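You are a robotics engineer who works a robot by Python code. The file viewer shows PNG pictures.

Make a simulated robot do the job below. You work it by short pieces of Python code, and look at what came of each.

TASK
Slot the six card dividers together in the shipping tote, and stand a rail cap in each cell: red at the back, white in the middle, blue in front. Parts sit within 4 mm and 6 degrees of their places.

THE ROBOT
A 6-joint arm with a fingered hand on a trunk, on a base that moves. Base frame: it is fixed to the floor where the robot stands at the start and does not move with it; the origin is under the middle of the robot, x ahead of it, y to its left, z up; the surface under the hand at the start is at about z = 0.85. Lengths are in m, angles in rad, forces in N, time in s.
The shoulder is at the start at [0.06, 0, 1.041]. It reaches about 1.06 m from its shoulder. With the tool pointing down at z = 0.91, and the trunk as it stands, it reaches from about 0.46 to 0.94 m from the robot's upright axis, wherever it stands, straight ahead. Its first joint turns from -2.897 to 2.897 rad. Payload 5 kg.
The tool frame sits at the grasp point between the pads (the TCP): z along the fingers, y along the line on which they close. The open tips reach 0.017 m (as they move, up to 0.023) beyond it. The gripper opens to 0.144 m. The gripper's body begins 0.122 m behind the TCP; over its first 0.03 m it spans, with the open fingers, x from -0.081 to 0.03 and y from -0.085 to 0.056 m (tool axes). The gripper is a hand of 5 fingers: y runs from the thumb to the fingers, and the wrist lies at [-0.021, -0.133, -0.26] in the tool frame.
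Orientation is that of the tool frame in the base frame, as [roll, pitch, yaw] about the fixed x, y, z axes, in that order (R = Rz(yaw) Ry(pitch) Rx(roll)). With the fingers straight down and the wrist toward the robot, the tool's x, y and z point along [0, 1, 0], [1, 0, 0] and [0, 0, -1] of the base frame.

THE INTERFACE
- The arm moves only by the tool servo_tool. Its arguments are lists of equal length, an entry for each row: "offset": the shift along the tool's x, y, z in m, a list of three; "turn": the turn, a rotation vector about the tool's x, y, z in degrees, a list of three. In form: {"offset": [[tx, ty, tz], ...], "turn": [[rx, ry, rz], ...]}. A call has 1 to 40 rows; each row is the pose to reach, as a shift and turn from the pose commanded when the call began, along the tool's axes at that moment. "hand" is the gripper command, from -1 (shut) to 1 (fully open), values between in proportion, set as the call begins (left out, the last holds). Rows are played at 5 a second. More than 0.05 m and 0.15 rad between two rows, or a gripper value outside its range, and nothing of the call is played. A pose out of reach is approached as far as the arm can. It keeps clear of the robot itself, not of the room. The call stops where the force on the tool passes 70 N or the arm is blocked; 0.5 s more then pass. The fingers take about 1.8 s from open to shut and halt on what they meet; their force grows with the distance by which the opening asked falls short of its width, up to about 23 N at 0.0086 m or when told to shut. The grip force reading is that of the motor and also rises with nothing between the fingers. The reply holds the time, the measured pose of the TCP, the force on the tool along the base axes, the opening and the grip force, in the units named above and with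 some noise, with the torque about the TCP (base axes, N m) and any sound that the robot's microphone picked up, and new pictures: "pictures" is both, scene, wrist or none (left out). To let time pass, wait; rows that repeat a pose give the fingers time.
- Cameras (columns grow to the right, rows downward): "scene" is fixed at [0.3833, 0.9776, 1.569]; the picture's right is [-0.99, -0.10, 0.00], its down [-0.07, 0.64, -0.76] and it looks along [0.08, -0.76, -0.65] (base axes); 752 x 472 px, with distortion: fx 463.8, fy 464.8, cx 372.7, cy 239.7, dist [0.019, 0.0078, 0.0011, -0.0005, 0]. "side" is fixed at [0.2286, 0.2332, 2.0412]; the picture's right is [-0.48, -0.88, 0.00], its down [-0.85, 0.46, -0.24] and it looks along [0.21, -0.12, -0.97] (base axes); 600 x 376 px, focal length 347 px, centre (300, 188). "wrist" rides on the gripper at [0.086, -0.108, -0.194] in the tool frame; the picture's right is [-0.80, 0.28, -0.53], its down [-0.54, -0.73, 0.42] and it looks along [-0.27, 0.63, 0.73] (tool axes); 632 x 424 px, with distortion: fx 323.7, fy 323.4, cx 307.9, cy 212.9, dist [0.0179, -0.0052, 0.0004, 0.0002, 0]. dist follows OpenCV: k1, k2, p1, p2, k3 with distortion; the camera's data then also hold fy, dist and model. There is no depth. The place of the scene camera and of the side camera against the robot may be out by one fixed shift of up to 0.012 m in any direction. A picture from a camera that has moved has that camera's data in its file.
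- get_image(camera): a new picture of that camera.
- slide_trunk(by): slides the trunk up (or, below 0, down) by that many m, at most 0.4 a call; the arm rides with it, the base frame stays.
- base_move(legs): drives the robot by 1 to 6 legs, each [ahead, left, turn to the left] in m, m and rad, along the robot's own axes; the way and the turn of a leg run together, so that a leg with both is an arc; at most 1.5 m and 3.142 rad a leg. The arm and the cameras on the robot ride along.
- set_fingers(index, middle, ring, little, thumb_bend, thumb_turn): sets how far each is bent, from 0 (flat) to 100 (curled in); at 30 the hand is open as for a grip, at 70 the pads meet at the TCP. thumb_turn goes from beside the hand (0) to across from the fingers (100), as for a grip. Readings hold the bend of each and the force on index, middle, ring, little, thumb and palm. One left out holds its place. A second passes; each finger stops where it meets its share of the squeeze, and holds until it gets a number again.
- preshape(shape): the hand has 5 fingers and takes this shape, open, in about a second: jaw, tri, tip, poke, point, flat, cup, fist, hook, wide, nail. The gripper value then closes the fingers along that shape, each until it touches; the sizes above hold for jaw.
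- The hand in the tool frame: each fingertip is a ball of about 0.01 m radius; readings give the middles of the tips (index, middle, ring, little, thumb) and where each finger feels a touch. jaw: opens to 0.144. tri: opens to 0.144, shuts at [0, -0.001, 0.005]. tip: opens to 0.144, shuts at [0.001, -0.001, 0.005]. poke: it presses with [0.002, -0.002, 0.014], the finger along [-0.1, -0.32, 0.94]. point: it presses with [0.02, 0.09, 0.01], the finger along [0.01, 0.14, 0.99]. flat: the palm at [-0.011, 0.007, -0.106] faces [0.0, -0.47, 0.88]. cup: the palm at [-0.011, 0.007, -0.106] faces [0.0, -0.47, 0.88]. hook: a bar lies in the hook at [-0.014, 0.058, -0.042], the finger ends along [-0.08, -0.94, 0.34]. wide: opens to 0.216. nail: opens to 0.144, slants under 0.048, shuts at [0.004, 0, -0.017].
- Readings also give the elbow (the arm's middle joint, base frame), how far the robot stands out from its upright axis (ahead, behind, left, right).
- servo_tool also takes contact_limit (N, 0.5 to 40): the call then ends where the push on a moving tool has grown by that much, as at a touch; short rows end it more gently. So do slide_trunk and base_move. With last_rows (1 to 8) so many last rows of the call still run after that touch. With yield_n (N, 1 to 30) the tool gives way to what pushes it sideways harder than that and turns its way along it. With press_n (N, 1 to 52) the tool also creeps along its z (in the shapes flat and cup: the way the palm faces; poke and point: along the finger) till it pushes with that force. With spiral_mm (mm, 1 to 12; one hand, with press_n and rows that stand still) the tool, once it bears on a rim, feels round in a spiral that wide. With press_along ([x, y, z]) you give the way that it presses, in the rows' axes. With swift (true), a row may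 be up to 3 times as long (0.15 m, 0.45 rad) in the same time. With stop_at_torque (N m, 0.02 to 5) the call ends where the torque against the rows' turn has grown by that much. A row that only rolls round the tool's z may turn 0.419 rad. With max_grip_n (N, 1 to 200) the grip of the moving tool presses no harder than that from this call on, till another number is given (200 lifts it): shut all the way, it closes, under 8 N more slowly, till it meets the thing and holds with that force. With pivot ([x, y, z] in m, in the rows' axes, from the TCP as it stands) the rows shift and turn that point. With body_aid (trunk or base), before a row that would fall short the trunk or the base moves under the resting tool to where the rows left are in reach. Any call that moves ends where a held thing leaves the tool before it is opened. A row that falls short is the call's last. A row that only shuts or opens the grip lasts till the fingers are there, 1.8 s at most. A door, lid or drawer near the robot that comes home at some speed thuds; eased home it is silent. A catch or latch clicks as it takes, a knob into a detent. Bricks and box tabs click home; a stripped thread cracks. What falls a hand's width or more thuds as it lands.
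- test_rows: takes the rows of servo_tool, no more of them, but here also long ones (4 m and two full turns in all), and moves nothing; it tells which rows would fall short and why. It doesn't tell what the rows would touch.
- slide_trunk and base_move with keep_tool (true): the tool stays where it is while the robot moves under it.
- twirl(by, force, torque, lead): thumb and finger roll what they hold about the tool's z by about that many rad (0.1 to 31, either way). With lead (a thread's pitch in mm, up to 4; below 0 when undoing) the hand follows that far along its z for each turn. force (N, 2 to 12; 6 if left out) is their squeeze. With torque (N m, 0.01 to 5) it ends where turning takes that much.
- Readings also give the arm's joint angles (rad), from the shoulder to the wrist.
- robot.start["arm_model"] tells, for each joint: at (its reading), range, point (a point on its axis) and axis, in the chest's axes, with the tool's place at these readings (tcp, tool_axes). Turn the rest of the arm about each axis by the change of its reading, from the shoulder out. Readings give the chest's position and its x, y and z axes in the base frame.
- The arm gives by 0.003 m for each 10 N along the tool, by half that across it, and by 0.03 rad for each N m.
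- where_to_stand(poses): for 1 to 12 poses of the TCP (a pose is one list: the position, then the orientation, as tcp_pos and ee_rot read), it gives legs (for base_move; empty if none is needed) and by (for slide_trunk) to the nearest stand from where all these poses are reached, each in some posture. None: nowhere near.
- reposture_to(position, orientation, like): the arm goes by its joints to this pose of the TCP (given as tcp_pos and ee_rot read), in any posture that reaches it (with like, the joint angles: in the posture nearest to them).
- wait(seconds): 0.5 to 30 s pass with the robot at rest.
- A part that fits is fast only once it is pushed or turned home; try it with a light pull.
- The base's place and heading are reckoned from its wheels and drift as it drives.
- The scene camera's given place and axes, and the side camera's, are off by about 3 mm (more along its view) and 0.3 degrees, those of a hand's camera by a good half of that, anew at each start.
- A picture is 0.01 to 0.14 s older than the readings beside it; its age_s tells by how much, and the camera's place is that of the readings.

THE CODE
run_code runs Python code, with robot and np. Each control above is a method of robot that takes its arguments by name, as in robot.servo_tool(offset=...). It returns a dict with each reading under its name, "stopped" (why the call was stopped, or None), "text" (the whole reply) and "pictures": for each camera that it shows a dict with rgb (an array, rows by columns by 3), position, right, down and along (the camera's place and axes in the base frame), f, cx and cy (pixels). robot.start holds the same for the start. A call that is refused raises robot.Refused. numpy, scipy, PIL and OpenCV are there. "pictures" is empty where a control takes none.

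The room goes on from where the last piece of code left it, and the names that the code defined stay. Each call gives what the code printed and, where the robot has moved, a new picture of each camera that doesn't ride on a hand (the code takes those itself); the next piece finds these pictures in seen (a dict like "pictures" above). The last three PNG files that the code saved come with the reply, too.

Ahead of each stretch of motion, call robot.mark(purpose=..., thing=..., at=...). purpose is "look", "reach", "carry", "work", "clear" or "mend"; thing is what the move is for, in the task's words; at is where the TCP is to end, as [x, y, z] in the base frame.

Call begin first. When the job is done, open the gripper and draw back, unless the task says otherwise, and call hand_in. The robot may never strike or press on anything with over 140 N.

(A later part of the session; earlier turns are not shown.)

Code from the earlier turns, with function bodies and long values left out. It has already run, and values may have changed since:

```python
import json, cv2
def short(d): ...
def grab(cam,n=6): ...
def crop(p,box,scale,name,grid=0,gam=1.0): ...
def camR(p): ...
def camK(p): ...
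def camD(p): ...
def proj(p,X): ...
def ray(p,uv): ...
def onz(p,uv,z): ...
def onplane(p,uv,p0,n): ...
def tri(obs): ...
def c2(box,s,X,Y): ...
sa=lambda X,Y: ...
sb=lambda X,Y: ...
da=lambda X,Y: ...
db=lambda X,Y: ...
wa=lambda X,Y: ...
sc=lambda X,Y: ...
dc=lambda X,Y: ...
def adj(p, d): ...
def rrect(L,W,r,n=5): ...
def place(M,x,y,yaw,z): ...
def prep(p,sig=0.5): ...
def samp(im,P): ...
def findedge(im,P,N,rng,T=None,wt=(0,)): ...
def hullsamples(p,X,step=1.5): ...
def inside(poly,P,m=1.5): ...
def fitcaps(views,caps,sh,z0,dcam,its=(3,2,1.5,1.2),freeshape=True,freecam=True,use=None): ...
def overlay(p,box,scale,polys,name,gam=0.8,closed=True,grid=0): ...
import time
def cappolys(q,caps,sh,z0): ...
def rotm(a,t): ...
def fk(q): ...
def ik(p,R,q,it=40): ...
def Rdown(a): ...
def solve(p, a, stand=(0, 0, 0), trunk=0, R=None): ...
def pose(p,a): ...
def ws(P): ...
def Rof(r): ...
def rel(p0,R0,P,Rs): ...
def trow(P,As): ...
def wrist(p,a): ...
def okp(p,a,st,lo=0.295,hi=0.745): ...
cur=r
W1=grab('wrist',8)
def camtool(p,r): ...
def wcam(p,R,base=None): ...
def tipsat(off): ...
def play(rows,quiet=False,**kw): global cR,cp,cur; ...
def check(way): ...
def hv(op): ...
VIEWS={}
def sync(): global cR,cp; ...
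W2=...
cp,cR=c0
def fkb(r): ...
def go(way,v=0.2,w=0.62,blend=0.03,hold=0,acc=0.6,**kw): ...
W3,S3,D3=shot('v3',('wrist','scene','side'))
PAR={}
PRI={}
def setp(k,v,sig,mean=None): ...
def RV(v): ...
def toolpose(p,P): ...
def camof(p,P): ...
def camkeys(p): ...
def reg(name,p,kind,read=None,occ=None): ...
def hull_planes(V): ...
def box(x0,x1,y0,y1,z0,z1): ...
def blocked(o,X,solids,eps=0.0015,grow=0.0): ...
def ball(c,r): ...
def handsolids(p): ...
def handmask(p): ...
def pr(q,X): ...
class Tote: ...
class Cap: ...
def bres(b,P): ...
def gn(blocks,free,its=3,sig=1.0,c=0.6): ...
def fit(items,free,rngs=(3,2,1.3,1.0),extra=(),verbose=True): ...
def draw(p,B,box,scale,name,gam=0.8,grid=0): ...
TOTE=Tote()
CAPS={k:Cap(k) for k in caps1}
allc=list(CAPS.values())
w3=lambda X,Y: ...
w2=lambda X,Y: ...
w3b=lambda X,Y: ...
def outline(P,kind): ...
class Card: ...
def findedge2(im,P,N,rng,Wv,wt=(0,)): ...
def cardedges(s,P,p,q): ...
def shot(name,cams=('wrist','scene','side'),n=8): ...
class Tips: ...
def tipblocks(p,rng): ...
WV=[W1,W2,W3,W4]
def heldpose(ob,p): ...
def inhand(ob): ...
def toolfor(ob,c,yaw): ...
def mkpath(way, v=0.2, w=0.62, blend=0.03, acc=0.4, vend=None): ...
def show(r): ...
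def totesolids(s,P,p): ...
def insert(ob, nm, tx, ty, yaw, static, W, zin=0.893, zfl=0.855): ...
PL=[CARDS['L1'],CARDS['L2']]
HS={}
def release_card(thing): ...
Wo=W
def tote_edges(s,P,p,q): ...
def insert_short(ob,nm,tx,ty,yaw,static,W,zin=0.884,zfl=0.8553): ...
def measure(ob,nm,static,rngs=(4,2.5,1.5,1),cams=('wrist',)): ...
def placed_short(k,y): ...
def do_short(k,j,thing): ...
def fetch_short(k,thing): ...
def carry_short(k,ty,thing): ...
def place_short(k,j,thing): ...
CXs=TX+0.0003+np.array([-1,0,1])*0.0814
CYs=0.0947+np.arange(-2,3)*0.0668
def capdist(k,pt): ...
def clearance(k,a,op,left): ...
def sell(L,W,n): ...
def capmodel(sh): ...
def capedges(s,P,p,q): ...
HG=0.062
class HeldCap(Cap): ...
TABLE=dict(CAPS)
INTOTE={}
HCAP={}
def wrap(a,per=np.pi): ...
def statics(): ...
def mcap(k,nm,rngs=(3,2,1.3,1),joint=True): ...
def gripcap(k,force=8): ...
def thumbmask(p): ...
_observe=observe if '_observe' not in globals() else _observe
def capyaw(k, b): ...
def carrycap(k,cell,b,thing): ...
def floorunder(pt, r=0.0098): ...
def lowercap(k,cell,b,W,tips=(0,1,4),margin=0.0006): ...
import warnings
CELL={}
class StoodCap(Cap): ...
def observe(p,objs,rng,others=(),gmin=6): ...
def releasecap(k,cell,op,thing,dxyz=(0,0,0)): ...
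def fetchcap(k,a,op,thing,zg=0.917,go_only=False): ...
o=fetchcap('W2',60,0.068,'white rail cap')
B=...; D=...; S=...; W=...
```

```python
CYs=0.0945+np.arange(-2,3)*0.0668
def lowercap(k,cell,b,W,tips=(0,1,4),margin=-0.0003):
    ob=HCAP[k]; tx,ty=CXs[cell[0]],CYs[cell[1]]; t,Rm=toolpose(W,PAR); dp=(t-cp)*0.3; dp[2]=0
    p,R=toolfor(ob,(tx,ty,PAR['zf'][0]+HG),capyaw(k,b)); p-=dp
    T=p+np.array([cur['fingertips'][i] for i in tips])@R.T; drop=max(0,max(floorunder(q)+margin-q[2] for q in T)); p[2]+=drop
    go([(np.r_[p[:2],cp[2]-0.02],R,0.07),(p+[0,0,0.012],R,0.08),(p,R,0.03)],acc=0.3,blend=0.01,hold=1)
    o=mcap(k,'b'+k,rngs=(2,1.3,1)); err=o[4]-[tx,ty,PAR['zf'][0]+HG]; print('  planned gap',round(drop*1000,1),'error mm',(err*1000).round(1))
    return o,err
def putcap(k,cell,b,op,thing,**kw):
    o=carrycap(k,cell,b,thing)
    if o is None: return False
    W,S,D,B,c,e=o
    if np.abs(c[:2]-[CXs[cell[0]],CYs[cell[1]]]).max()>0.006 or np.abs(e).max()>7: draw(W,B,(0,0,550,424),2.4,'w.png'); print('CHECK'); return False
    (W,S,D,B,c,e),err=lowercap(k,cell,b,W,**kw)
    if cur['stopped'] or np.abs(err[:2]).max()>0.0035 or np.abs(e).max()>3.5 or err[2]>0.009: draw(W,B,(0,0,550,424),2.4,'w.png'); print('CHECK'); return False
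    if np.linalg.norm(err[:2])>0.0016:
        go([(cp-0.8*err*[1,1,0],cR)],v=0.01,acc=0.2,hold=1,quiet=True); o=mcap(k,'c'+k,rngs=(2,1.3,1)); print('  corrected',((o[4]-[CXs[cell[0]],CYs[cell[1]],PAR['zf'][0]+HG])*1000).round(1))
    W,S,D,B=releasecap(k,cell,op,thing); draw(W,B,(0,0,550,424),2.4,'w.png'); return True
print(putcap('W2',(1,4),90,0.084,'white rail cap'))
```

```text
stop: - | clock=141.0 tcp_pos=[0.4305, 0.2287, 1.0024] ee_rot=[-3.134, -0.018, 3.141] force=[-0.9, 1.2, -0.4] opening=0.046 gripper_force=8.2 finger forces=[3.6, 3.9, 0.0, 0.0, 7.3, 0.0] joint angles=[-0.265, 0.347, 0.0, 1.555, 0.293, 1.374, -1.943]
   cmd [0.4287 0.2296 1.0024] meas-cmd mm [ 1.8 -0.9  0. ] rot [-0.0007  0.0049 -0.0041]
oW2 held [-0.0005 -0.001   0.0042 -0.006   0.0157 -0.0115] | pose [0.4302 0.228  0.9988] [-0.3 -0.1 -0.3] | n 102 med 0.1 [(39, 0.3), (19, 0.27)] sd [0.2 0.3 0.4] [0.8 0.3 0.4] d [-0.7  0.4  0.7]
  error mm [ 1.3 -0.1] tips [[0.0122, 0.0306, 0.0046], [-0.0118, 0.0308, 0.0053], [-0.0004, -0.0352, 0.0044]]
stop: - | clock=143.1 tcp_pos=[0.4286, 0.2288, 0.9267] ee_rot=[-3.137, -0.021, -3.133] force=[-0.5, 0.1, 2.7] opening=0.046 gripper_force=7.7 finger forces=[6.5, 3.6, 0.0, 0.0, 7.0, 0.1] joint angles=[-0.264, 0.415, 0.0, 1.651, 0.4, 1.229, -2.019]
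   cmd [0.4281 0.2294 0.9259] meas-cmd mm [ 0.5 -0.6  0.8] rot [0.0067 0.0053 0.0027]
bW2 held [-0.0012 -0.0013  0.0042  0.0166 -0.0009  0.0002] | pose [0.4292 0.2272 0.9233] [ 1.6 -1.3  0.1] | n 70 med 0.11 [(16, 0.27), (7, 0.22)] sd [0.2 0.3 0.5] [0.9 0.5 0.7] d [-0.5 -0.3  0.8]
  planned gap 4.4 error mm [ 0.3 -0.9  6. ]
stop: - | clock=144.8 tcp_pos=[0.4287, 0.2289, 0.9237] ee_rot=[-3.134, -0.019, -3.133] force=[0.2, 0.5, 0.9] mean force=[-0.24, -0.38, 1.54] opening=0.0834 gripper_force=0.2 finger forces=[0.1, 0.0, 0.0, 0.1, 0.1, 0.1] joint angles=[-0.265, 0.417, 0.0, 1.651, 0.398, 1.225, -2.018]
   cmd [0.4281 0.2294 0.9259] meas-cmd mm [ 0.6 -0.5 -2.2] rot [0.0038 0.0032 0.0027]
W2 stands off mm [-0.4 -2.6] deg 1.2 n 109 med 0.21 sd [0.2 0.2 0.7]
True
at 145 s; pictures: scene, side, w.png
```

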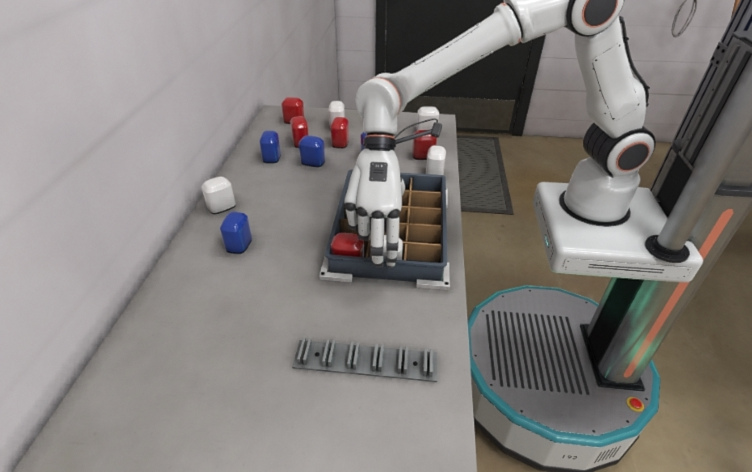

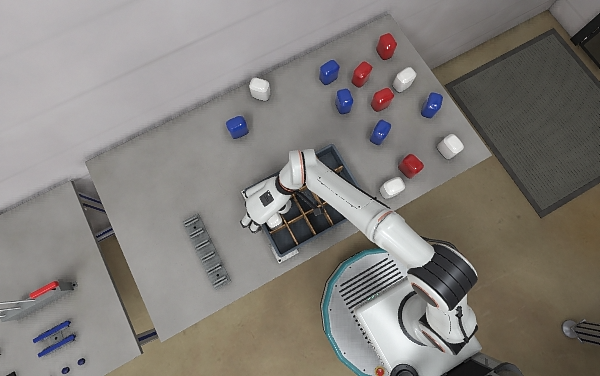

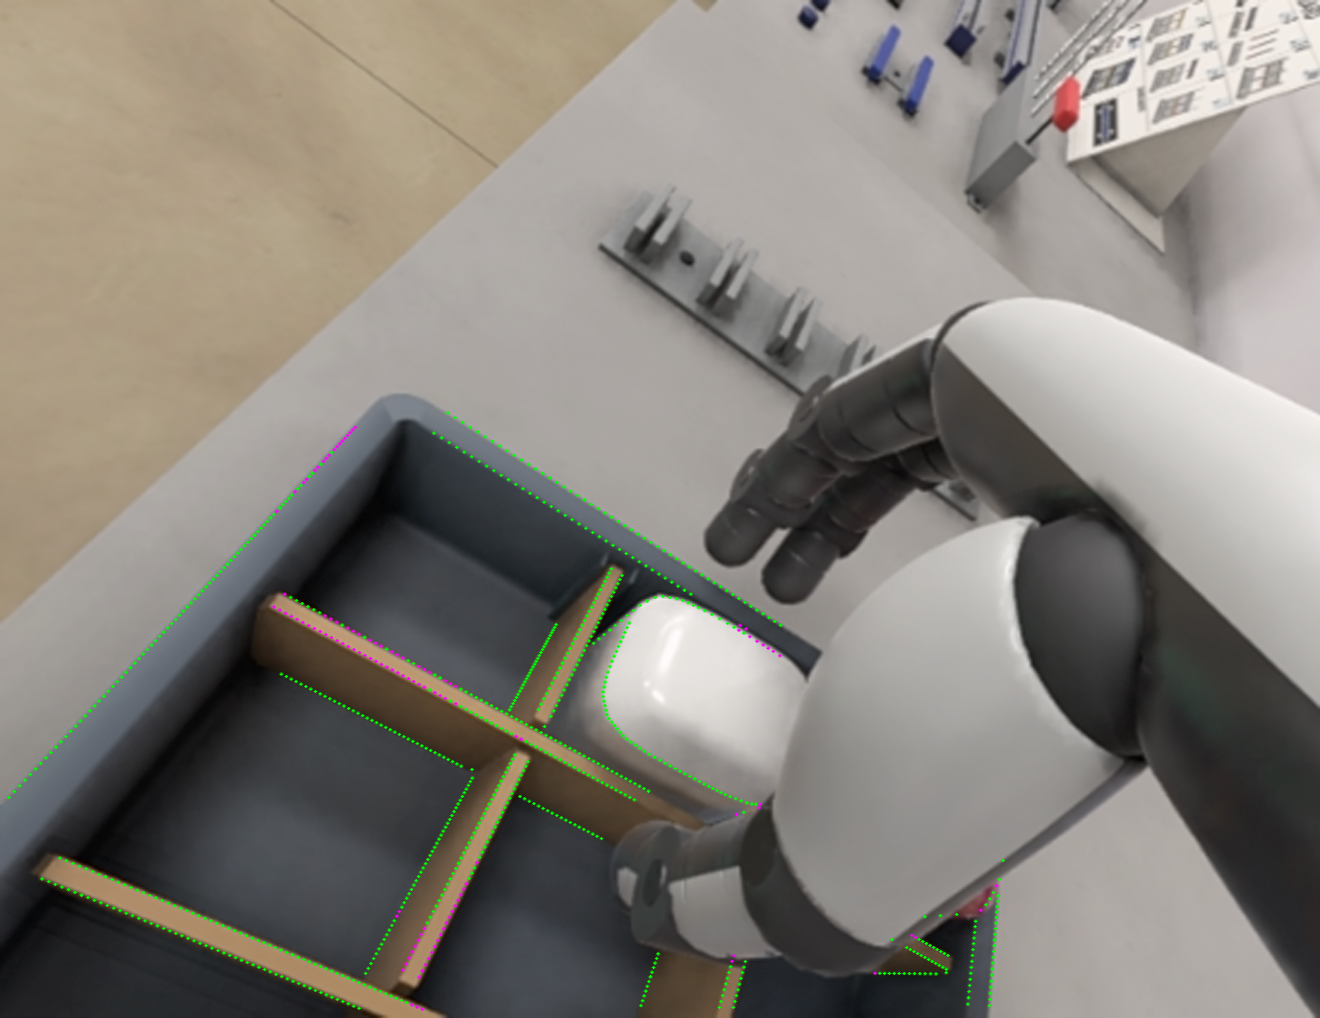

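```python
def gripcap(k,force=5):
    play([(cp,cR)],hand=-1,max_grip_n=force); print('  tips',[cur['fingertips'][i] for i in(0,1,4)],'touch',cur.get('touch'))
    x,y,yw=PAR[k]; t=np.array(cur['tcp_pos'])*0.5+cp*0.5; c=cR.T@(np.array([x,y,PAR['z0'][0]+HG])-t); a=np.arctan2(cR[1,0],cR[0,0])
    setp('h'+k,np.r_[c,wrap(yw-a),0,0],[.002,.002,.0015,.06,.02,.02]); HCAP[k]=HeldCap('h'+k); TABLE.pop(k,None)
    return mcap(k,'g'+k)
def fetchcap(k,a,op,thing,zg=0.917,diag=0.0):
    x,y,yw=PAR[k]; ang=np.radians(a); ang=ang+wrap(yw+np.radians(diag)-ang,np.pi if diag else np.pi/2); Rg=Rdown(ang); p0_=cp.copy(); d=np.array([x,y])-p0_[:2]; L=np.linalg.norm(d); d/=L
    x,y=np.array([x,y])+0.001*Rg[:2,1]
    way=[(p0_+[0,0,0.02],cR,0.08),(np.r_[p0_[:2]+0.004*d,0.98],cR,0.13),((x-0.006*d[0],y-0.006*d[1],0.98),Rg,0.2),((x,y,0.94),Rg,0.1),((x,y,zg),Rg,0.045)]
    s=check(way)
    if not s.startswith('every'): print(s); return None
    robot.mark(purpose='reach',thing=thing,at=[float(x),float(y),zg])
    go(way,blend=0.035,w=0.7,acc=0.4,hand=hv(op))
    if cur['stopped'] or max(cur['finger forces'])>1 or np.abs(np.array(cur['tcp_pos'])-cp).max()>0.004: return None
    o=gripcap(k); PRI['h'+k][0][2]=toolpose(o[0],PAR)[0][2]-PAR['z0'][0]-HG; PRI['h'+k][1][2]=0.0005
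    return o if cur['finger forces'][4]>2 else None
def survey(views,others=(),pr_=True):
    st=[TOTE]+PL+list(INTOTE.values()); rest=list(TABLE.values())+list(others)
    its=[(p,st,rest) for p in views]
    B,sd=fit(its,['tote']+[o.key for o in st[1:]]+['d_'+p['name'] for p in views if p['kind']=='wrist'],(2,1.3,1),verbose=False)
    if pr_:
        print('tote',PAR['tote'],' '.join(f"{o.key}{PAR[o.key][:2].round(4)}" for o in PL))
        for k,ob in INTOTE.items():
            i,j=CELL[k]; v=PAR[ob.key]; print('  ',k,(i,j),((v[:2]-PAR['tote'][:2]-[(i-1)*0.0814,(j-2)*0.0668])*1000).round(1),'deg',np.degrees(v[2]-PAR['tote'][2]).round(1),'sd',(sd[ob.key]*[1000,1000,57.3]).round(1))
    return B
PRI['tote']=(PAR['tote'].copy(),np.array([.001,.001,.004]))
o=fetchcap('B3',-13,0.084,'blue rail cap')
if o:
    W,S,D,B,c,e=o; draw(W,B,(0,0,550,424),2.4,'w.png')
    keep={k:v.copy() for k,v in PAR.items()}
    B2=survey([S,D]); draw(S,B2,(310,155,465,295),7,'a.png',0.7); draw(D,B2,(235,135,380,265),8,'b.png')
    for k in ['tote']+[o_.key for o_ in PL]: PAR[k]=keep[k]
    a=S['rgb'].astype(float); b=VIEWS['pR1_scene']['rgb'].astype(float)
    for nm,bx in (('near wall',(360,255,440,285)),('far wall',(352,165,440,185)),('front wall',(436,185,452,250))):
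        g=lambda im:cv2.cvtColor(im[bx[1]:bx[3],bx[0]:bx[2]].astype(np.float32),cv2.COLOR_RGB2GRAY)
        M=np.eye(2,3,dtype=np.float32); _,M=cv2.findTransformECC(g(b),g(a),M,cv2.MOTION_TRANSLATION); print(nm,M[:,2])
```

```text
stop: - | clock=150.4 tcp_pos=[0.6851, -0.2025, 0.9167] ee_rot=[-3.138, -0.004, 1.343] force=[-0.8, -0.2, -0.7] opening=0.0833 gripper_force=0.1 finger forces=[0.0, 0.0, 0.0, 0.0, 0.0, 0.0] joint angles=[0.225, 0.677, 0.0, 1.267, -0.168, 0.641, -0.155]
   cmd [ 0.6844 -0.2026  0.917 ] meas-cmd mm [ 0.7  0.1 -0.3] rot [ 0.0047  0.0026 -0.0006]
stop: - | clock=151.7 tcp_pos=[0.6851, -0.2026, 0.917] ee_rot=[-3.138, -0.002, 1.343] force=[-0.1, -0.2, 1.0] mean force=[-0.31, 0.07, -0.19] opening=0.0637 gripper_force=5.4 finger forces=[1.3, 1.2, 0.0, 0.0, 2.9, 0.0] joint angles=[0.225, 0.677, 0.0, 1.267, -0.168, 0.642, -0.155]
   cmd [ 0.6844 -0.2026  0.917 ] meas-cmd mm [0.7 0.  0. ] rot [ 0.0028  0.003  -0.0006]
  tips [[0.012, 0.0405, 0.0056], [-0.0125, 0.0416, 0.0059], [-0.0005, -0.0434, 0.0036]] touch [[0.0107, 0.0324, 0.0063], [-0.0108, 0.0327, 0.006], None, None, [0.0002, -0.0338, 0.0034]]
gB3 held [-0.0007 -0.0011  0.0043 -1.5482 -0.0054  0.0017] | pose [ 0.6823 -0.2016  0.913 ] [-11.8  -0.1   0.3] | n 66 med 0.21 [(54, 0.17), (8, 0.13)] sd [0.6 0.7 0.8] [1.2 0.7 0.7] d [-1.6  1.4  0.3]
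tote [ 0.4285  0.0945 -0.    ] L1[0.4693 0.095 ] L2[0.3878 0.095 ] S1[ 0.4286 -0.006 ] S2[0.4286 0.0615] S3[0.4286 0.1282] S4[0.4286 0.1951]
   R1 (2, 4) [2.1 1. ] deg -0.5 sd [0.5 0.6 2.4]
   W2 (1, 4) [-0.2 -2.2] deg 0.6 sd [0.5 0.7 2.5]
near wall [0.4887 0.5818]
far wall [-0.0262 -0.1506]
front wall [-0.2495 -0.1187]
at 152 s; pictures: scene, side, w.png, a.png, b.png
```

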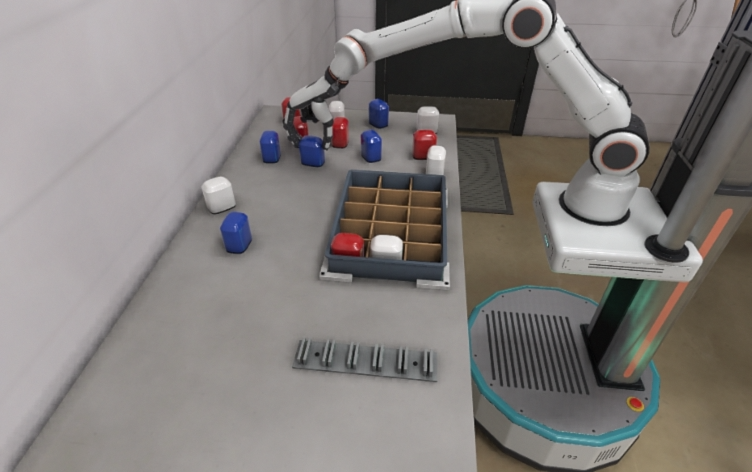

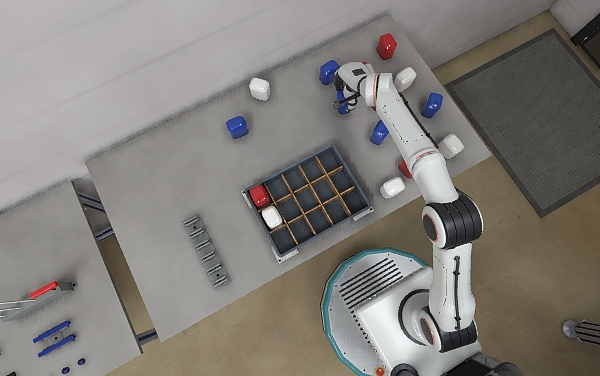

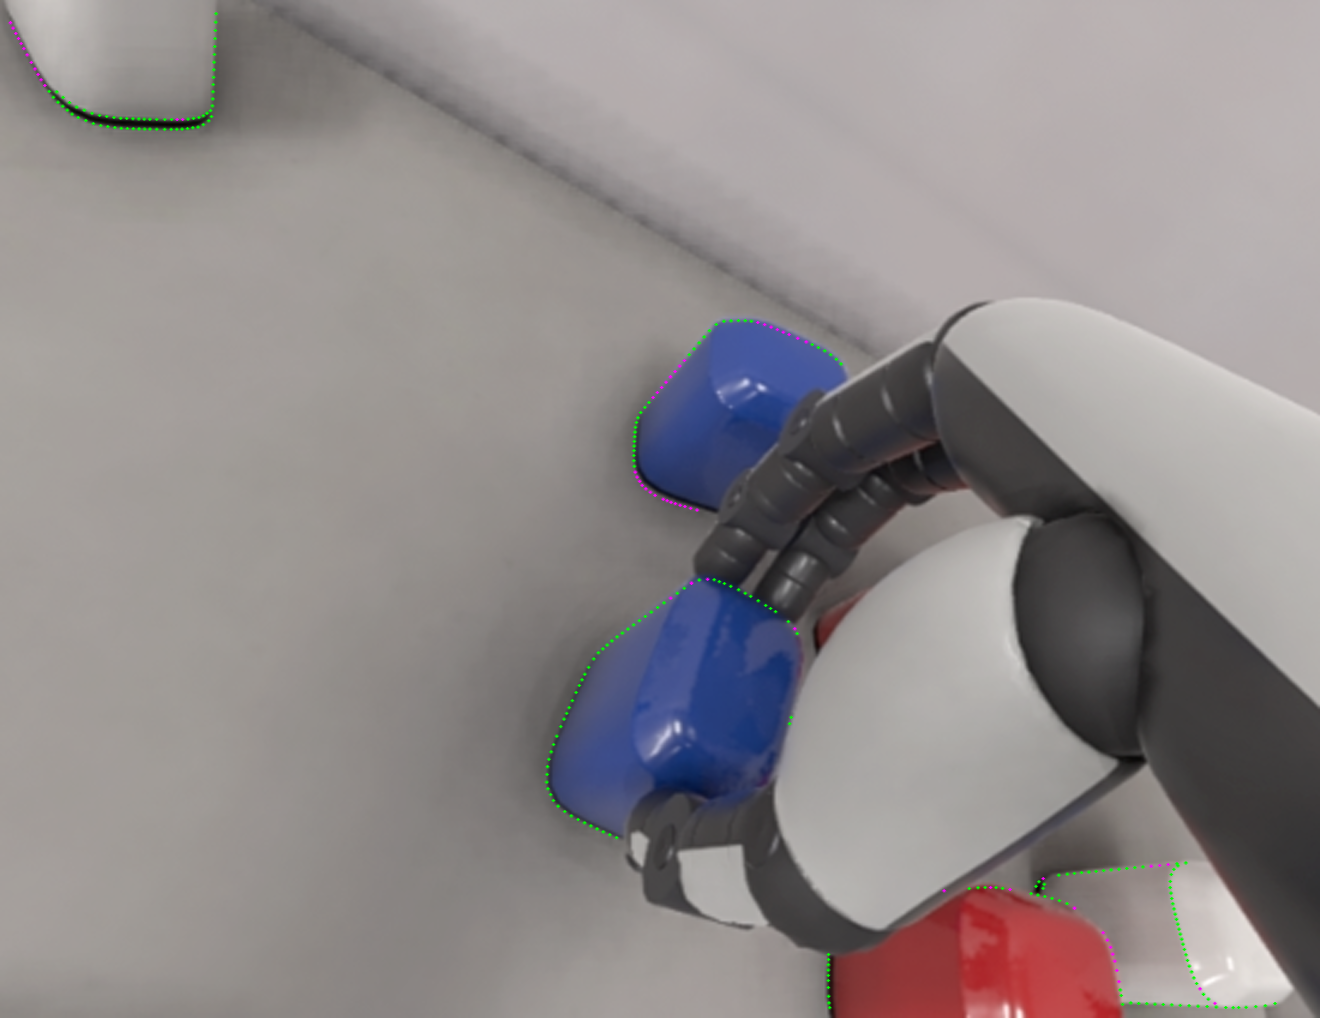

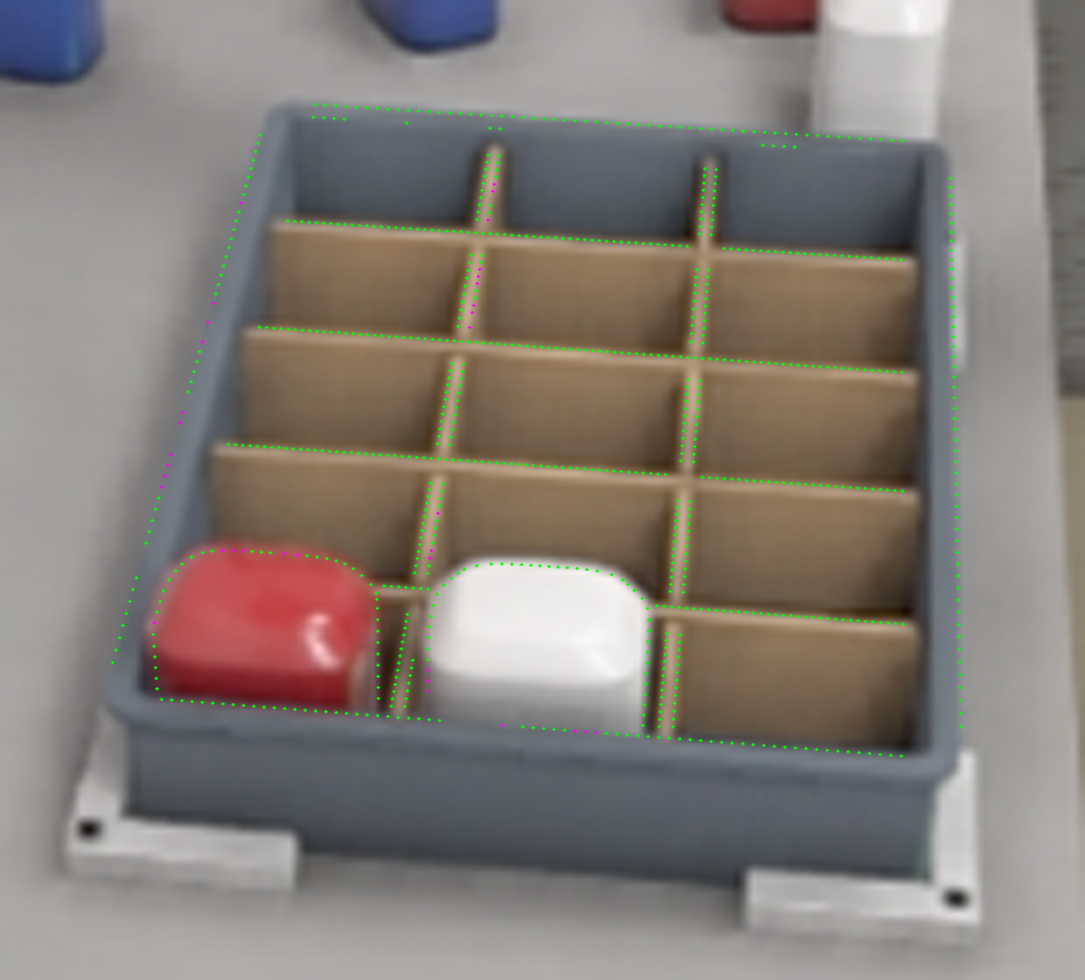

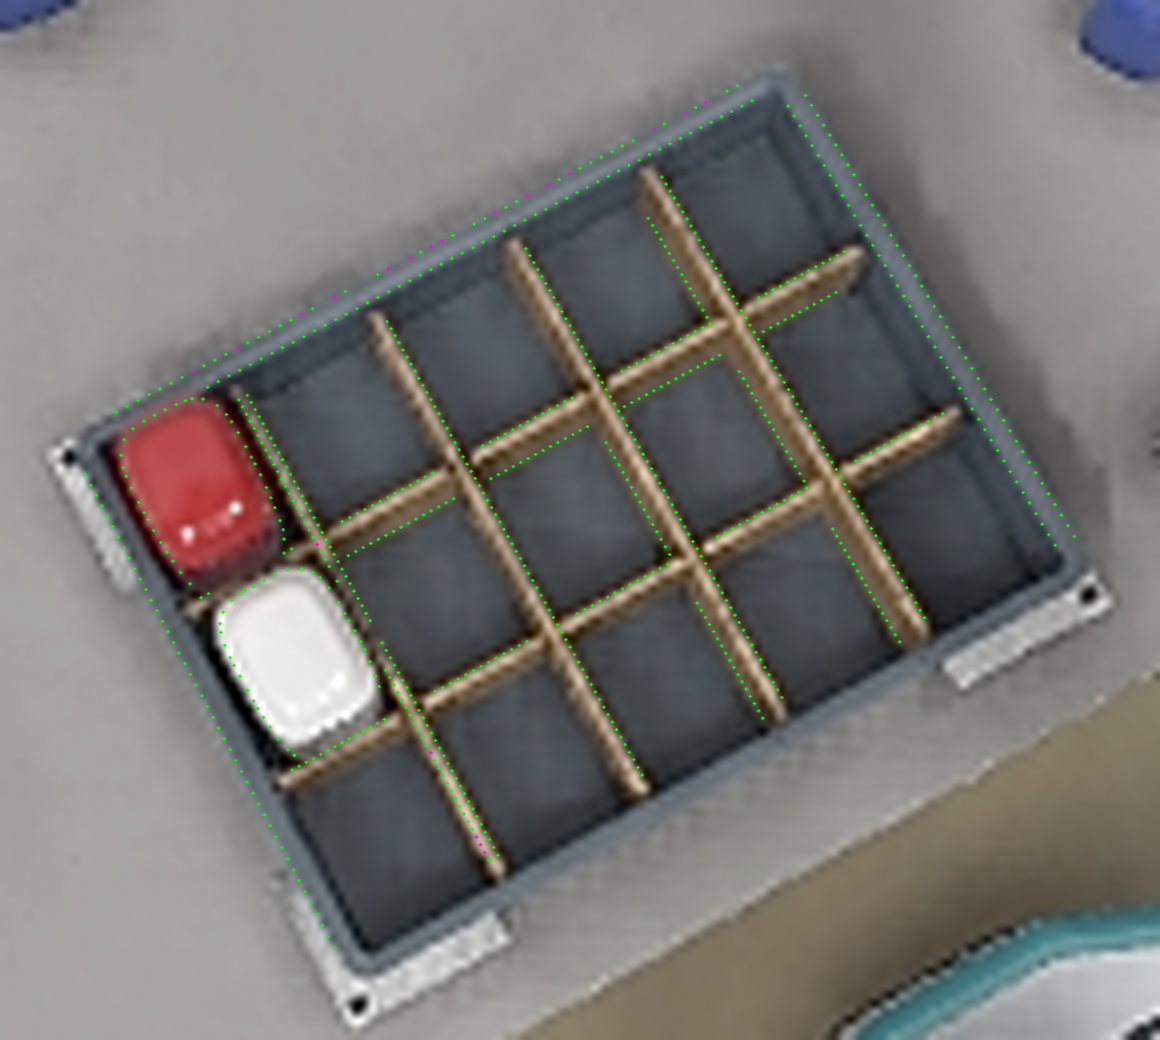

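```python
CXs=0.4287+np.array([-1,0,1])*0.0814
print(putcap('B3',(0,2),0,0.084,'blue rail cap',margin=0.0008))
```

```text
stop: - | clock=156.6 tcp_pos=[0.3475, 0.0958, 1.0048] ee_rot=[-3.134, 0.001, 1.547] force=[-0.8, -0.5, -0.3] opening=0.0622 gripper_force=4.8 finger forces=[2.7, 2.4, 0.0, 0.1, 4.9, 0.0] joint angles=[-0.401, -0.304, 0.0, 2.276, -0.623, 0.721, 0.527]
   cmd [0.3484 0.0951 1.0033] meas-cmd mm [-0.9  0.7  1.5] rot [ 0.0008  0.0022 -0.0013]
oB3 held [-0.0004 -0.0008  0.0043 -1.5311 -0.0106 -0.023 ] | pose [0.3463 0.0947 1.0007] [ 1.  -0.2 -1.2] | n 66 med 0.47 [(60, 0.22), (11, 0.38)] sd [0.6 0.5 0.4] [1.1 0.7 0.6] d [-0.4 -0.7  0.2]
  error mm [-1.   0.2] tips [[0.012, 0.0405, 0.0056], [-0.0121, 0.0417, 0.0044], [0.0004, -0.0432, 0.0045]]
stop: - | clock=158.7 tcp_pos=[0.3485, 0.0944, 0.9252] ee_rot=[-3.13, -0.02, 1.536] force=[0.6, -0.2, -0.9] opening=0.0622 gripper_force=5.0 finger forces=[2.8, 2.4, 0.0, 0.0, 4.8, 0.0] joint angles=[-0.382, -0.197, 0.0, 2.395, -0.719, 0.48, 0.794]
   cmd [0.3485 0.0948 0.9252] meas-cmd mm [-0.  -0.4  0. ] rot [-0.0026  0.0002  0.0049]
bB3 held [ 0.0001 -0.0009  0.0041 -1.5619  0.0018 -0.0077] | pose [0.3473 0.0937 0.9222] [-1.6  0.9  0.8] | n 34 med 0.3 [(31, 0.24), (6, 0.25)] sd [0.6 0.5 0.4] [1.6 1.  0.8] d [-0.2 -0.9  1.1]
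  planned gap 3.6 error mm [ 0.  -0.8  4.9]
stop: - | clock=160.4 tcp_pos=[0.3485, 0.0945, 0.9255] ee_rot=[-3.13, -0.02, 1.536] force=[-0.9, -0.5, -0.4] mean force=[-0.13, -0.07, -0.14] opening=0.0843 gripper_force=0.0 finger forces=[0.0, 0.0, 0.0, 0.0, 0.0, 0.0] joint angles=[-0.382, -0.199, 0.0, 2.395, -0.719, 0.48, 0.794]
   cmd [0.3485 0.0948 0.9252] meas-cmd mm [-0.  -0.3  0.3] rot [-0.0026  0.0002  0.0049]
B3 stands off mm [ 1.1 -0.8] deg 1.3 n 92 med 0.3 sd [0.3 0.3 1.1]
True
at 160 s; pictures: scene, side, w.png
```

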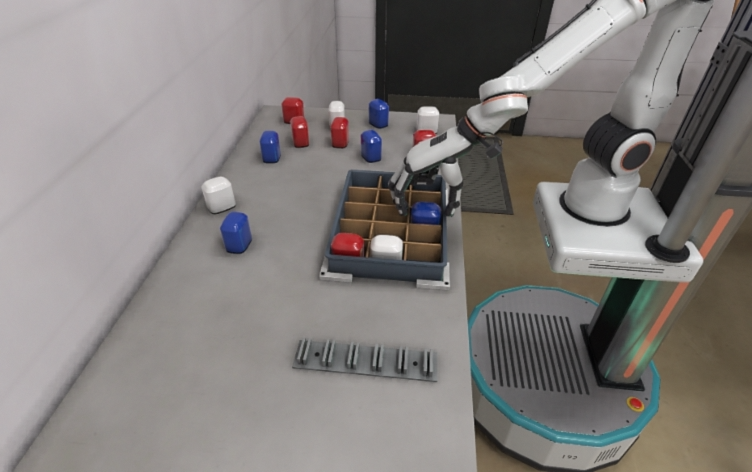

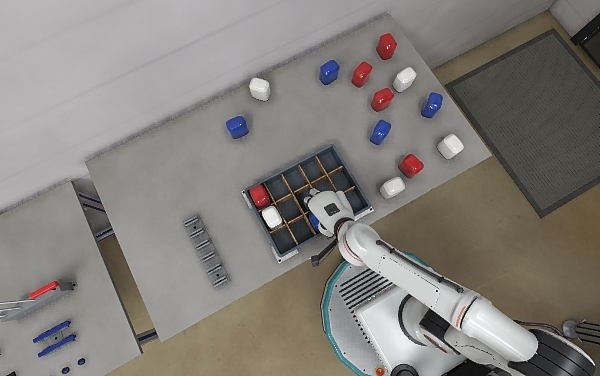

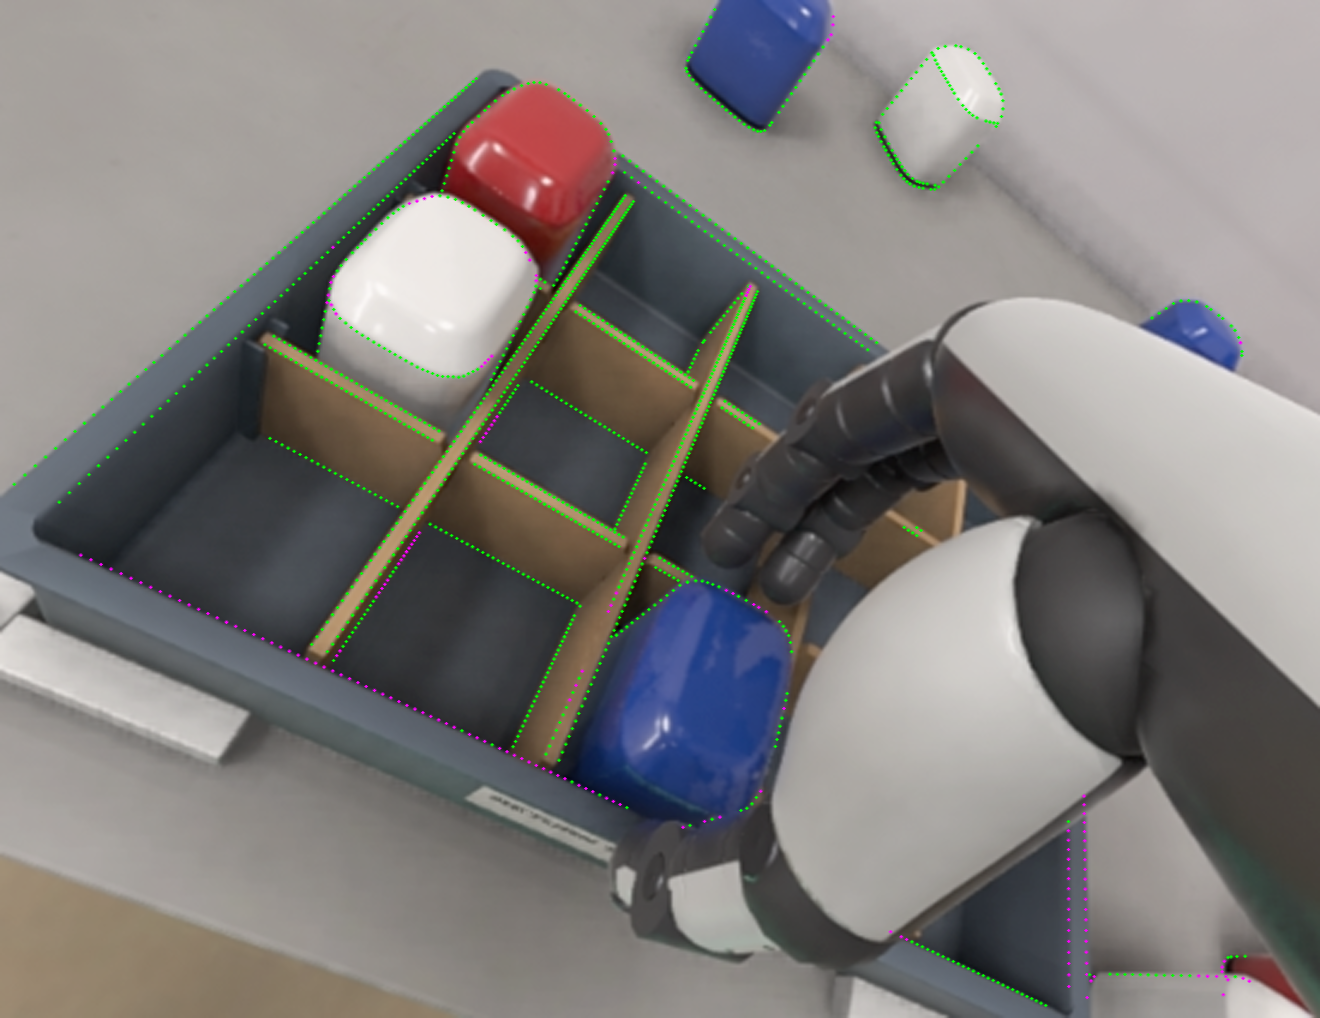

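```python
V=VIEWS; tabl=list(TABLE.values()); G=[TOTE]+PL
items=[(V['oR1_wrist'],G,[HCAP['R1'],CAPS['W2']]),(V['bR1_wrist'],G,[HCAP['R1'],CAPS['W2']]),(V['gW2_wrist'],G+[INTOTE['R1']],[HCAP['W2']]),(V['oW2_wrist'],G+[INTOTE['R1']],[HCAP['W2']]),
(V['rW2_wrist'],G+[INTOTE['R1'],INTOTE['W2']]),(V['oB3_wrist'],G+[INTOTE['R1'],INTOTE['W2']]+tabl,[HCAP['B3']]),(V['rB3_wrist'],G+list(INTOTE.values())+tabl),
(V['gB3_scene'],G+[INTOTE['R1'],INTOTE['W2']]+tabl,[HCAP['B3']]),(V['gB3_side'],G+[INTOTE['R1'],INTOTE['W2']]+tabl,[HCAP['B3']]),(V['pR1_scene'],G),(V['pR1_side'],G),
(W1,[TOTE]+allc),(W2,[TOTE]+allc),(W3,[TOTE]+allc),(V['oS4_wrist'],[TOTE]+allc,[HS['S4']]),(Wo,[TOTE]+allc,[HS['S1']])]
for o_ in PL: PRI[o_.key]=(PAR[o_.key].copy(),np.array([.001,.001,.0003,.01,.002,.02]))
PRI['tote']=(PAR['tote'].copy(),np.array([.003,.003,.01]))
for kk in CAPS: PRI[kk]=(PAR[kk].copy(),np.array([.002,.002,.05]))
fr=['cal','scene','side','tote','toteS','capS','z0','zf']+[o_.key for o_ in PL]+[o_.key for o_ in INTOTE.values()]+list(CAPS)+['d_'+it[0]['name'] for it in items if it[0]['kind']=='wrist']+['t_'+p['name'] for p in WV]+['tipR']
TB=[b for p in WV for b in tipblocks(p,1.3)]
t0=time.time(); B,sd=fit(items,fr,(1.5,1.0),extra=TB); print(time.time()-t0)
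for k in fr:
    if k not in CAPS and k[:2]!='t_': print(k,PAR[k])
for kk in CAPS: PRI[kk]=(PAR[kk].copy(),np.array([.0007,.0007,.02]))
for o_ in PL: PRI[o_.key]=(PAR[o_.key].copy(),np.array([.0005,.0005,.0003,.004,.002,.01]))
PRI['tote']=(PAR['tote'].copy(),np.array([.001,.001,.004]))
for k,ob in INTOTE.items():
    i,j=CELL[k]; v=PAR[ob.key]; print('  ',k,(i,j),((v[:2]-PAR['tote'][:2]-[(i-1)*0.0814,(j-2)*0.0668])*1000).round(1),'deg',np.degrees(v[2]-PAR['tote'][2]).round(1))
draw(V['rB3_wrist'],B,(0,0,550,424),2.4,'w.png')
```

```text
oR1_wrist 1127 median px 0.08
   bR1_wrist 1278 median px 0.07
   gW2_wrist 320 median px 0.11
   oW2_wrist 846 median px 0.08
   rW2_wrist 934 median px 0.07
   oB3_wrist 1365 median px 0.12
   rB3_wrist 1572 median px 0.11
   gB3_scene 1358 median px 0.16
   gB3_side 1097 median px 0.15
   pR1_scene 862 median px 0.15
   pR1_side 475 median px 0.2
   v1_wrist 615 median px 0.27
   v2_wrist 791 median px 0.21
   v3_wrist 521 median px 0.18
   oS4_wrist 657 median px 0.19
   oS1_wrist 559 median px 0.18
11.542242288589478
cal [ 0.0013  0.0014  0.0008 -0.0043  0.0018  0.0027]
scene [-0.0033 -0.0053 -0.002   0.0018  0.0037  0.0055]
side [-0.0008 -0.0017 -0.0044  0.0014  0.0033 -0.0053]
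tote [ 0.4289  0.0943 -0.0002]
toteS [0.1199 0.1649 0.9105 0.0086 0.8553]
capS [0.0664 0.0498 0.0391 0.0654 0.0776 0.0101 0.0001 0.0048 0.0735 0.0047]
z0 [0.851]
zf [0.8556]
L1 [ 0.4695  0.095   0.88    1.5732  0.     -0.0032]
L2 [ 0.3885  0.0951  0.88    1.5731  0.0006 -0.0011]
S1 [ 0.4286 -0.0059  0.8803  0.002   0.0001  0.0036]
S2 [ 0.4286  0.0616  0.8802 -0.0064 -0.0002  0.0012]
S3 [ 0.4286  0.1289  0.8806 -0.001   0.0007 -0.0001]
S4 [ 0.429   0.1951  0.8803 -0.0019  0.0001  0.005 ]
pR1 [ 0.5119  0.2287 -0.0199]
pW2 [0.4286 0.2256 0.0279]
pB3 [0.3484 0.0946 0.0068]
d_oR1_wrist [ 0.0004 -0.0001 -0.0002 -0.0002 -0.0008  0.0002]
d_bR1_wrist [-0.0009  0.0005 -0.0011 -0.0005 -0.002   0.0003]
d_gW2_wrist [-0.001  -0.0002  0.0002  0.0008  0.0004 -0.    ]
d_oW2_wrist [-0.0003  0.0005  0.      0.0003 -0.0003  0.0003]
d_rW2_wrist [ 0.0002 -0.0002  0.0016 -0.0005  0.001   0.    ]
d_oB3_wrist [-0.0001 -0.0003 -0.0003  0.0017 -0.      0.0006]
d_rB3_wrist [ 0.0003 -0.0007  0.0004  0.0023  0.001  -0.0028]
d_v1_wrist [ 0.0005  0.0001  0.0008 -0.0012 -0.0011  0.0015]
d_v2_wrist [-0.0007 -0.0001 -0.     -0.0011  0.0008  0.0006]
d_v3_wrist [ 0.0001  0.0009 -0.0004  0.0001  0.0001  0.    ]
d_oS4_wrist [-0.0002 -0.0003 -0.0008 -0.0022  0.0009 -0.0011]
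d_oS1_wrist [-0.0002 -0.0005 -0.0001 -0.0001 -0.0008 -0.0006]
tipR [0.0094]
   R1 (2, 4) [1.6 0.9] deg -1.1
   W2 (1, 4) [-0.3 -2.3] deg 1.6
   B3 (0, 2) [0.9 0.3] deg 0.4
at 160 s; pictures: w.png
```

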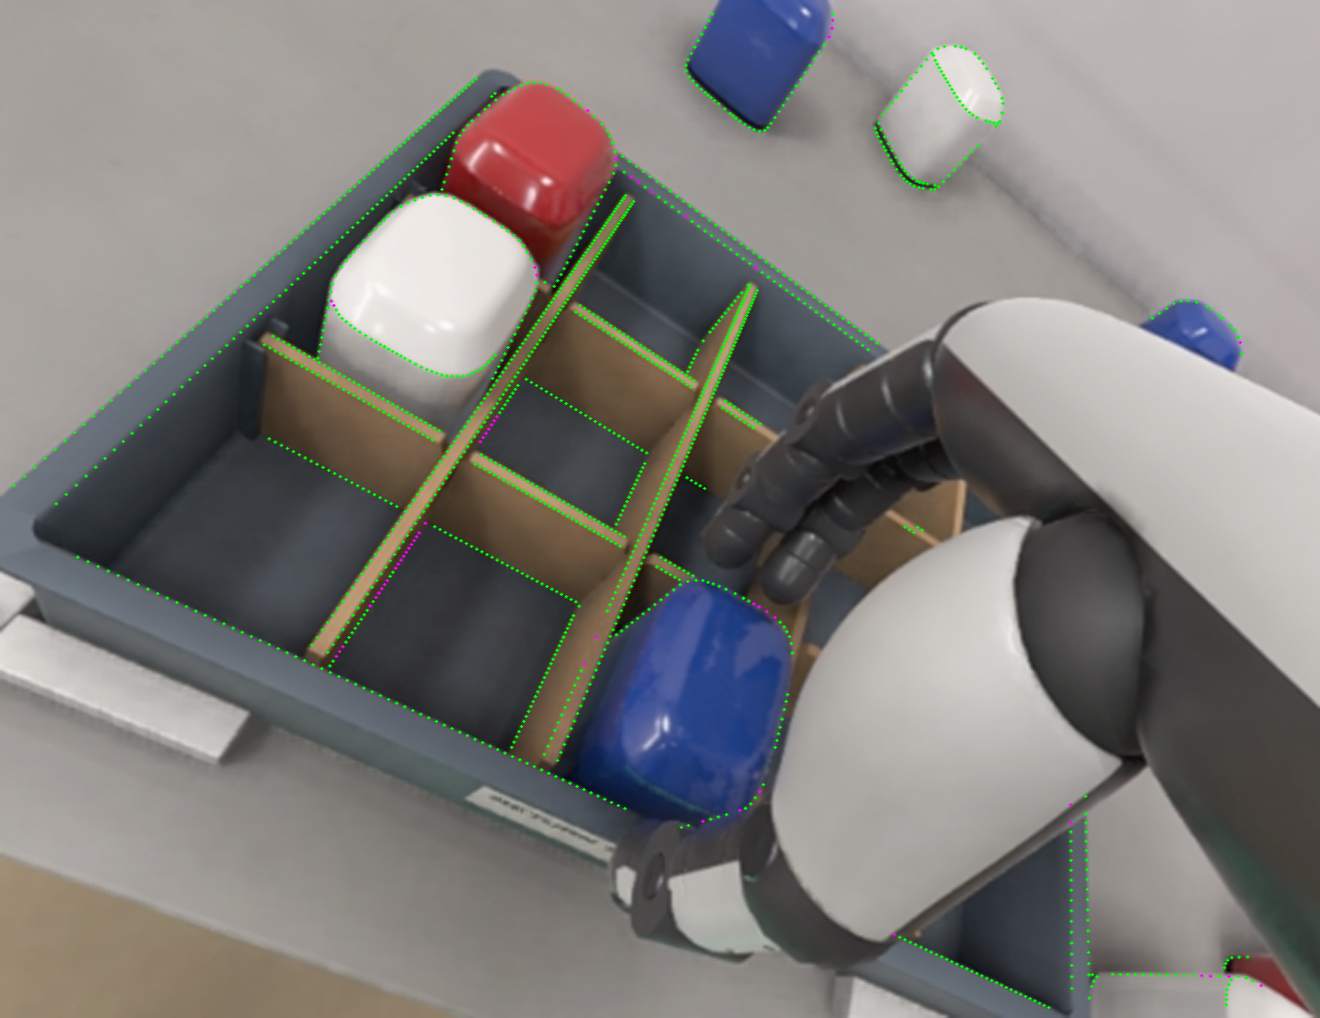

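```python
CXs=0.4289+np.array([-1,0,1])*0.0814; CYs=0.0945+np.arange(-2,3)*0.0668
def gripcap(k,force=5):
    play([(cp,cR)],hand=-1,max_grip_n=force); print('  tips',[cur['fingertips'][i] for i in(0,1,4)],'touch',cur.get('touch'))
    x,y,yw=PAR[k]; t=np.array(cur['tcp_pos'])*0.5+cp*0.5; c=cR.T@(np.array([x,y,PAR['z0'][0]+HG])-t); a=np.arctan2(cR[1,0],cR[0,0])
    setp('h'+k,np.r_[c,wrap(yw-a),0,0],[.002,.002,.0015,.05,.009,.009]); HCAP[k]=HeldCap('h'+k); TABLE.pop(k,None)
    return mcap(k,'g'+k)
def show(r):
    print('stop:',(r['stopped'] or '-')[:70],'|',' '.join(f"{k}={r[k]}" for k in ('clock','tcp_pos','force','opening','finger forces') if k in r),end='')
    ex={k:v for k,v in r.items() if k not in robot.start and k not in('touch','mean force') and not k.startswith(('joints allow','stopped in'))}
    if ex: print('    EXTRA',ex)
def docap(k,a,op,cell,b,op2):
    thing={'R':'red','W':'white','B':'blue'}[k[0]]+' rail cap'; print('==',k)
    return bool(fetchcap(k,a,op,thing)) and putcap(k,cell,b,op2,thing,margin=0.0008)
print(docap('B4',-59,0.084,(0,1),0,0.084) and docap('B5',-48,0.084,(0,0),0,0.084))
```

```text
== B4
stop: - | clock=165.3 tcp_pos=[0.5174, -0.2512, 0.9164] force=[-0.5, -0.5, 0.2] opening=0.0846 finger forces=[0.1, 0.0, 0.0, 0.0, 0.0, 0.1]   cmd [ 0.5164 -0.253   0.917 ] meas-cmd mm [ 1.   1.8 -0.6] rot [ 0.0025 -0.0032  0.0035]
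stop: - | clock=166.6 tcp_pos=[0.5173, -0.2512, 0.916] force=[0.4, -1.3, -0.4] opening=0.0632 finger forces=[1.4, 1.1, 0.0, 0.1, 2.6, 0.1]   cmd [ 0.5164 -0.253   0.917 ] meas-cmd mm [ 0.9  1.8 -1. ] rot [ 0.0024 -0.0009  0.0035]
  tips [[0.0121, 0.0398, 0.0061], [-0.0114, 0.0401, 0.0047], [-0.0005, -0.046, 0.0047]] touch [[0.0111, 0.0304, 0.0067], [-0.0113, 0.0303, 0.0048], None, None, [0.0001, -0.0356, 0.0039]]
gB4 held [-0.0006 -0.0032  0.0046 -1.5491  0.0006 -0.0008] | pose [ 0.5143 -0.2491  0.9132] [-58.3   0.1   0. ] | n 67 med 0.3 [(46, 0.15)] sd [0.5 0.6 0.8] [1.1 0.4 0.4] d [-0.8 -0.4  1.8]
stop: - | clock=171.0 tcp_pos=[0.3504, 0.0273, 1.005] force=[-0.3, 0.1, -0.1] opening=0.0626 finger forces=[2.2, 2.8, 0.1, 0.0, 5.1, 0.0]   cmd [0.3508 0.0283 1.0036] meas-cmd mm [-0.4 -1.   1.4] rot [ 0.0032  0.0021 -0.0021]
oB4 held [-0.0011 -0.0019  0.0047 -1.5316 -0.0016 -0.0017] | pose [0.3486 0.0257 1.0006] [ 0.9 -0.   0.2] | n 67 med 0.37 [(63, 0.16), (19, 0.2)] sd [0.4 0.4 0.4] [1.1 0.4 0.4] d [ 0.1 -0.6  0.3]
  error mm [ 1.1 -2. ] tips [[0.0123, 0.0383, 0.0061], [-0.0114, 0.0401, 0.0047], [-0.0008, -0.0448, 0.004]]
stop: - | clock=172.9 tcp_pos=[0.3482, 0.0283, 0.9257] force=[0.8, -0.3, -0.1] opening=0.0624 finger forces=[2.0, 2.2, 0.0, 0.1, 4.6, 0.0]   cmd [0.3495 0.0292 0.9251] meas-cmd mm [-1.3 -0.9  0.6] rot [0.0004 0.0009 0.0024]
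bB4 held [-0.0002 -0.0022  0.0046 -1.5603 -0.0013  0.0031] | pose [0.3475 0.0293 0.9216] [-1.5  0.1  0.3] | n 32 med 0.33 [(29, 0.39), (4, 0.1)] sd [0.5 0.4 0.4] [1.5 0.5 0.5] d [1.6 1.2 0.5]
  planned gap 2.8 error mm [0.  1.6 4. ]
cB4 held [-0.     -0.0023  0.0047 -1.5673 -0.0021  0.0042] | pose [0.3474 0.0278 0.9217] [-1.9  0.   0.4] | n 34 med 0.24 [(26, 0.47), (5, 0.22)] sd [0.5 0.5 0.4] [1.2 0.5 0.5] d [0.5 0.3 1.2]
  corrected [-0.1  0.1  4.1]
stop: - | clock=175.3 tcp_pos=[0.3487, 0.0269, 0.9249] force=[0.7, 0.1, 0.1] opening=0.0841 finger forces=[0.0, 0.1, 0.1, 0.1, 0.1, 0.1]   cmd [0.3495 0.0279 0.9251] meas-cmd mm [-0.8 -1.  -0.2] rot [0.0004 0.0009 0.0024]
B4 stands off mm [-0.4  0.4] deg -0.0 n 92 med 0.26 sd [0.3 0.3 0.9]
== B5
stop: - | clock=181.1 tcp_pos=[0.5167, -0.4731, 0.9175] force=[-1.4, 0.3, -0.4] opening=0.0842 finger forces=[0.0, 0.0, 0.1, 0.0, 0.0, 0.0]   cmd [ 0.5158 -0.4732  0.917 ] meas-cmd mm [0.9 0.1 0.5] rot [0.0019 0.0003 0.0069]
stop: - | clock=182.8 tcp_pos=[0.5167, -0.4731, 0.917] force=[-0.4, 0.2, -0.6] opening=0.0628 finger forces=[2.4, 2.4, 0.1, 0.1, 4.5, 0.1]   cmd [ 0.5158 -0.4732  0.917 ] meas-cmd mm [0.9 0.1 0. ] rot [0.0026 0.001  0.0069]
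  tips [[0.0119, 0.0401, 0.0057], [-0.011, 0.0396, 0.0049], [0.0004, -0.0446, 0.0049]] touch [[0.0111, 0.0319, 0.0061], [-0.0119, 0.0312, 0.0043], None, None, [-0.0001, -0.0349, 0.0042]]
gB5 held [ 0.0005 -0.0024  0.0043 -1.5465  0.0007 -0.0011] | pose [ 0.5145 -0.4707  0.9127] [-46.9   0.2  -0. ] | n 67 med 0.2 [(45, 0.16), (17, 0.12)] sd [0.5 0.6 0.8] [1.1 0.4 0.4] d [-0.9  0.2  0. ]
stop: - | clock=187.8 tcp_pos=[0.3499, -0.0396, 1.003] force=[0.3, 0.4, -0.4] opening=0.0626 finger forces=[2.2, 2.3, 0.0, 0.0, 4.5, 0.0]   cmd [ 0.3499 -0.0397  1.0033] meas-cmd mm [-0.   0.1 -0.3] rot [ 0.0038 -0.001  -0.0015]
oB5 held [ 0.0008 -0.002   0.0044 -1.5424 -0.0002 -0.006 ] | pose [ 0.3482 -0.0395  1.0007] [0.2 0.1 0. ] | n 71 med 0.59 [(49, 0.21), (20, 0.16)] sd [0.4 0.4 0.4] [1.2 0.4 0.4] d [ 0.2 -0.8  2.1]
  error mm [ 0.7 -0.4] tips [[0.0119, 0.0401, 0.0057], [-0.011, 0.0396, 0.0049], [0.0004, -0.0446, 0.0049]]
stop: - | clock=189.8 tcp_pos=[0.3486, -0.0393, 0.9276] force=[0.0, -0.5, -1.2] opening=0.0626 finger forces=[2.2, 2.3, 0.0, 0.0, 4.6, 0.0]   cmd [ 0.3494 -0.0398  0.9261] meas-cmd mm [-0.8  0.5  1.5] rot [-0.0011 -0.0019  0.0025]
bB5 held [ 0.0008 -0.0022  0.0043 -1.5407  0.0002  0.0001] | pose [ 0.3469 -0.0386  0.9251] [0.3 0.2 0.3] | n 37 med 0.23 [(27, 0.61)] sd [0.4 0.4 0.4] [1.2 0.5 0.5] d [ 0.5 -0.2  1.7]
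  planned gap 4.1 error mm [-0.6  0.5  7.5]
stop: - | clock=191.5 tcp_pos=[0.3486, -0.0393, 0.9279] force=[-0.3, -0.3, -0.3] opening=0.0831 finger forces=[0.1, 0.0, 0.0, 0.0, 0.1, 0.0]   cmd [ 0.3494 -0.0398  0.9261] meas-cmd mm [-0.8  0.5  1.8] rot [-0.0011 -0.0029  0.0025]
B5 stands off mm [ 0.3 -1. ] deg 1.4 n 94 med 0.29 sd [0.3 0.2 0.8]
True
at 192 s; pictures: scene, side, w.png
```

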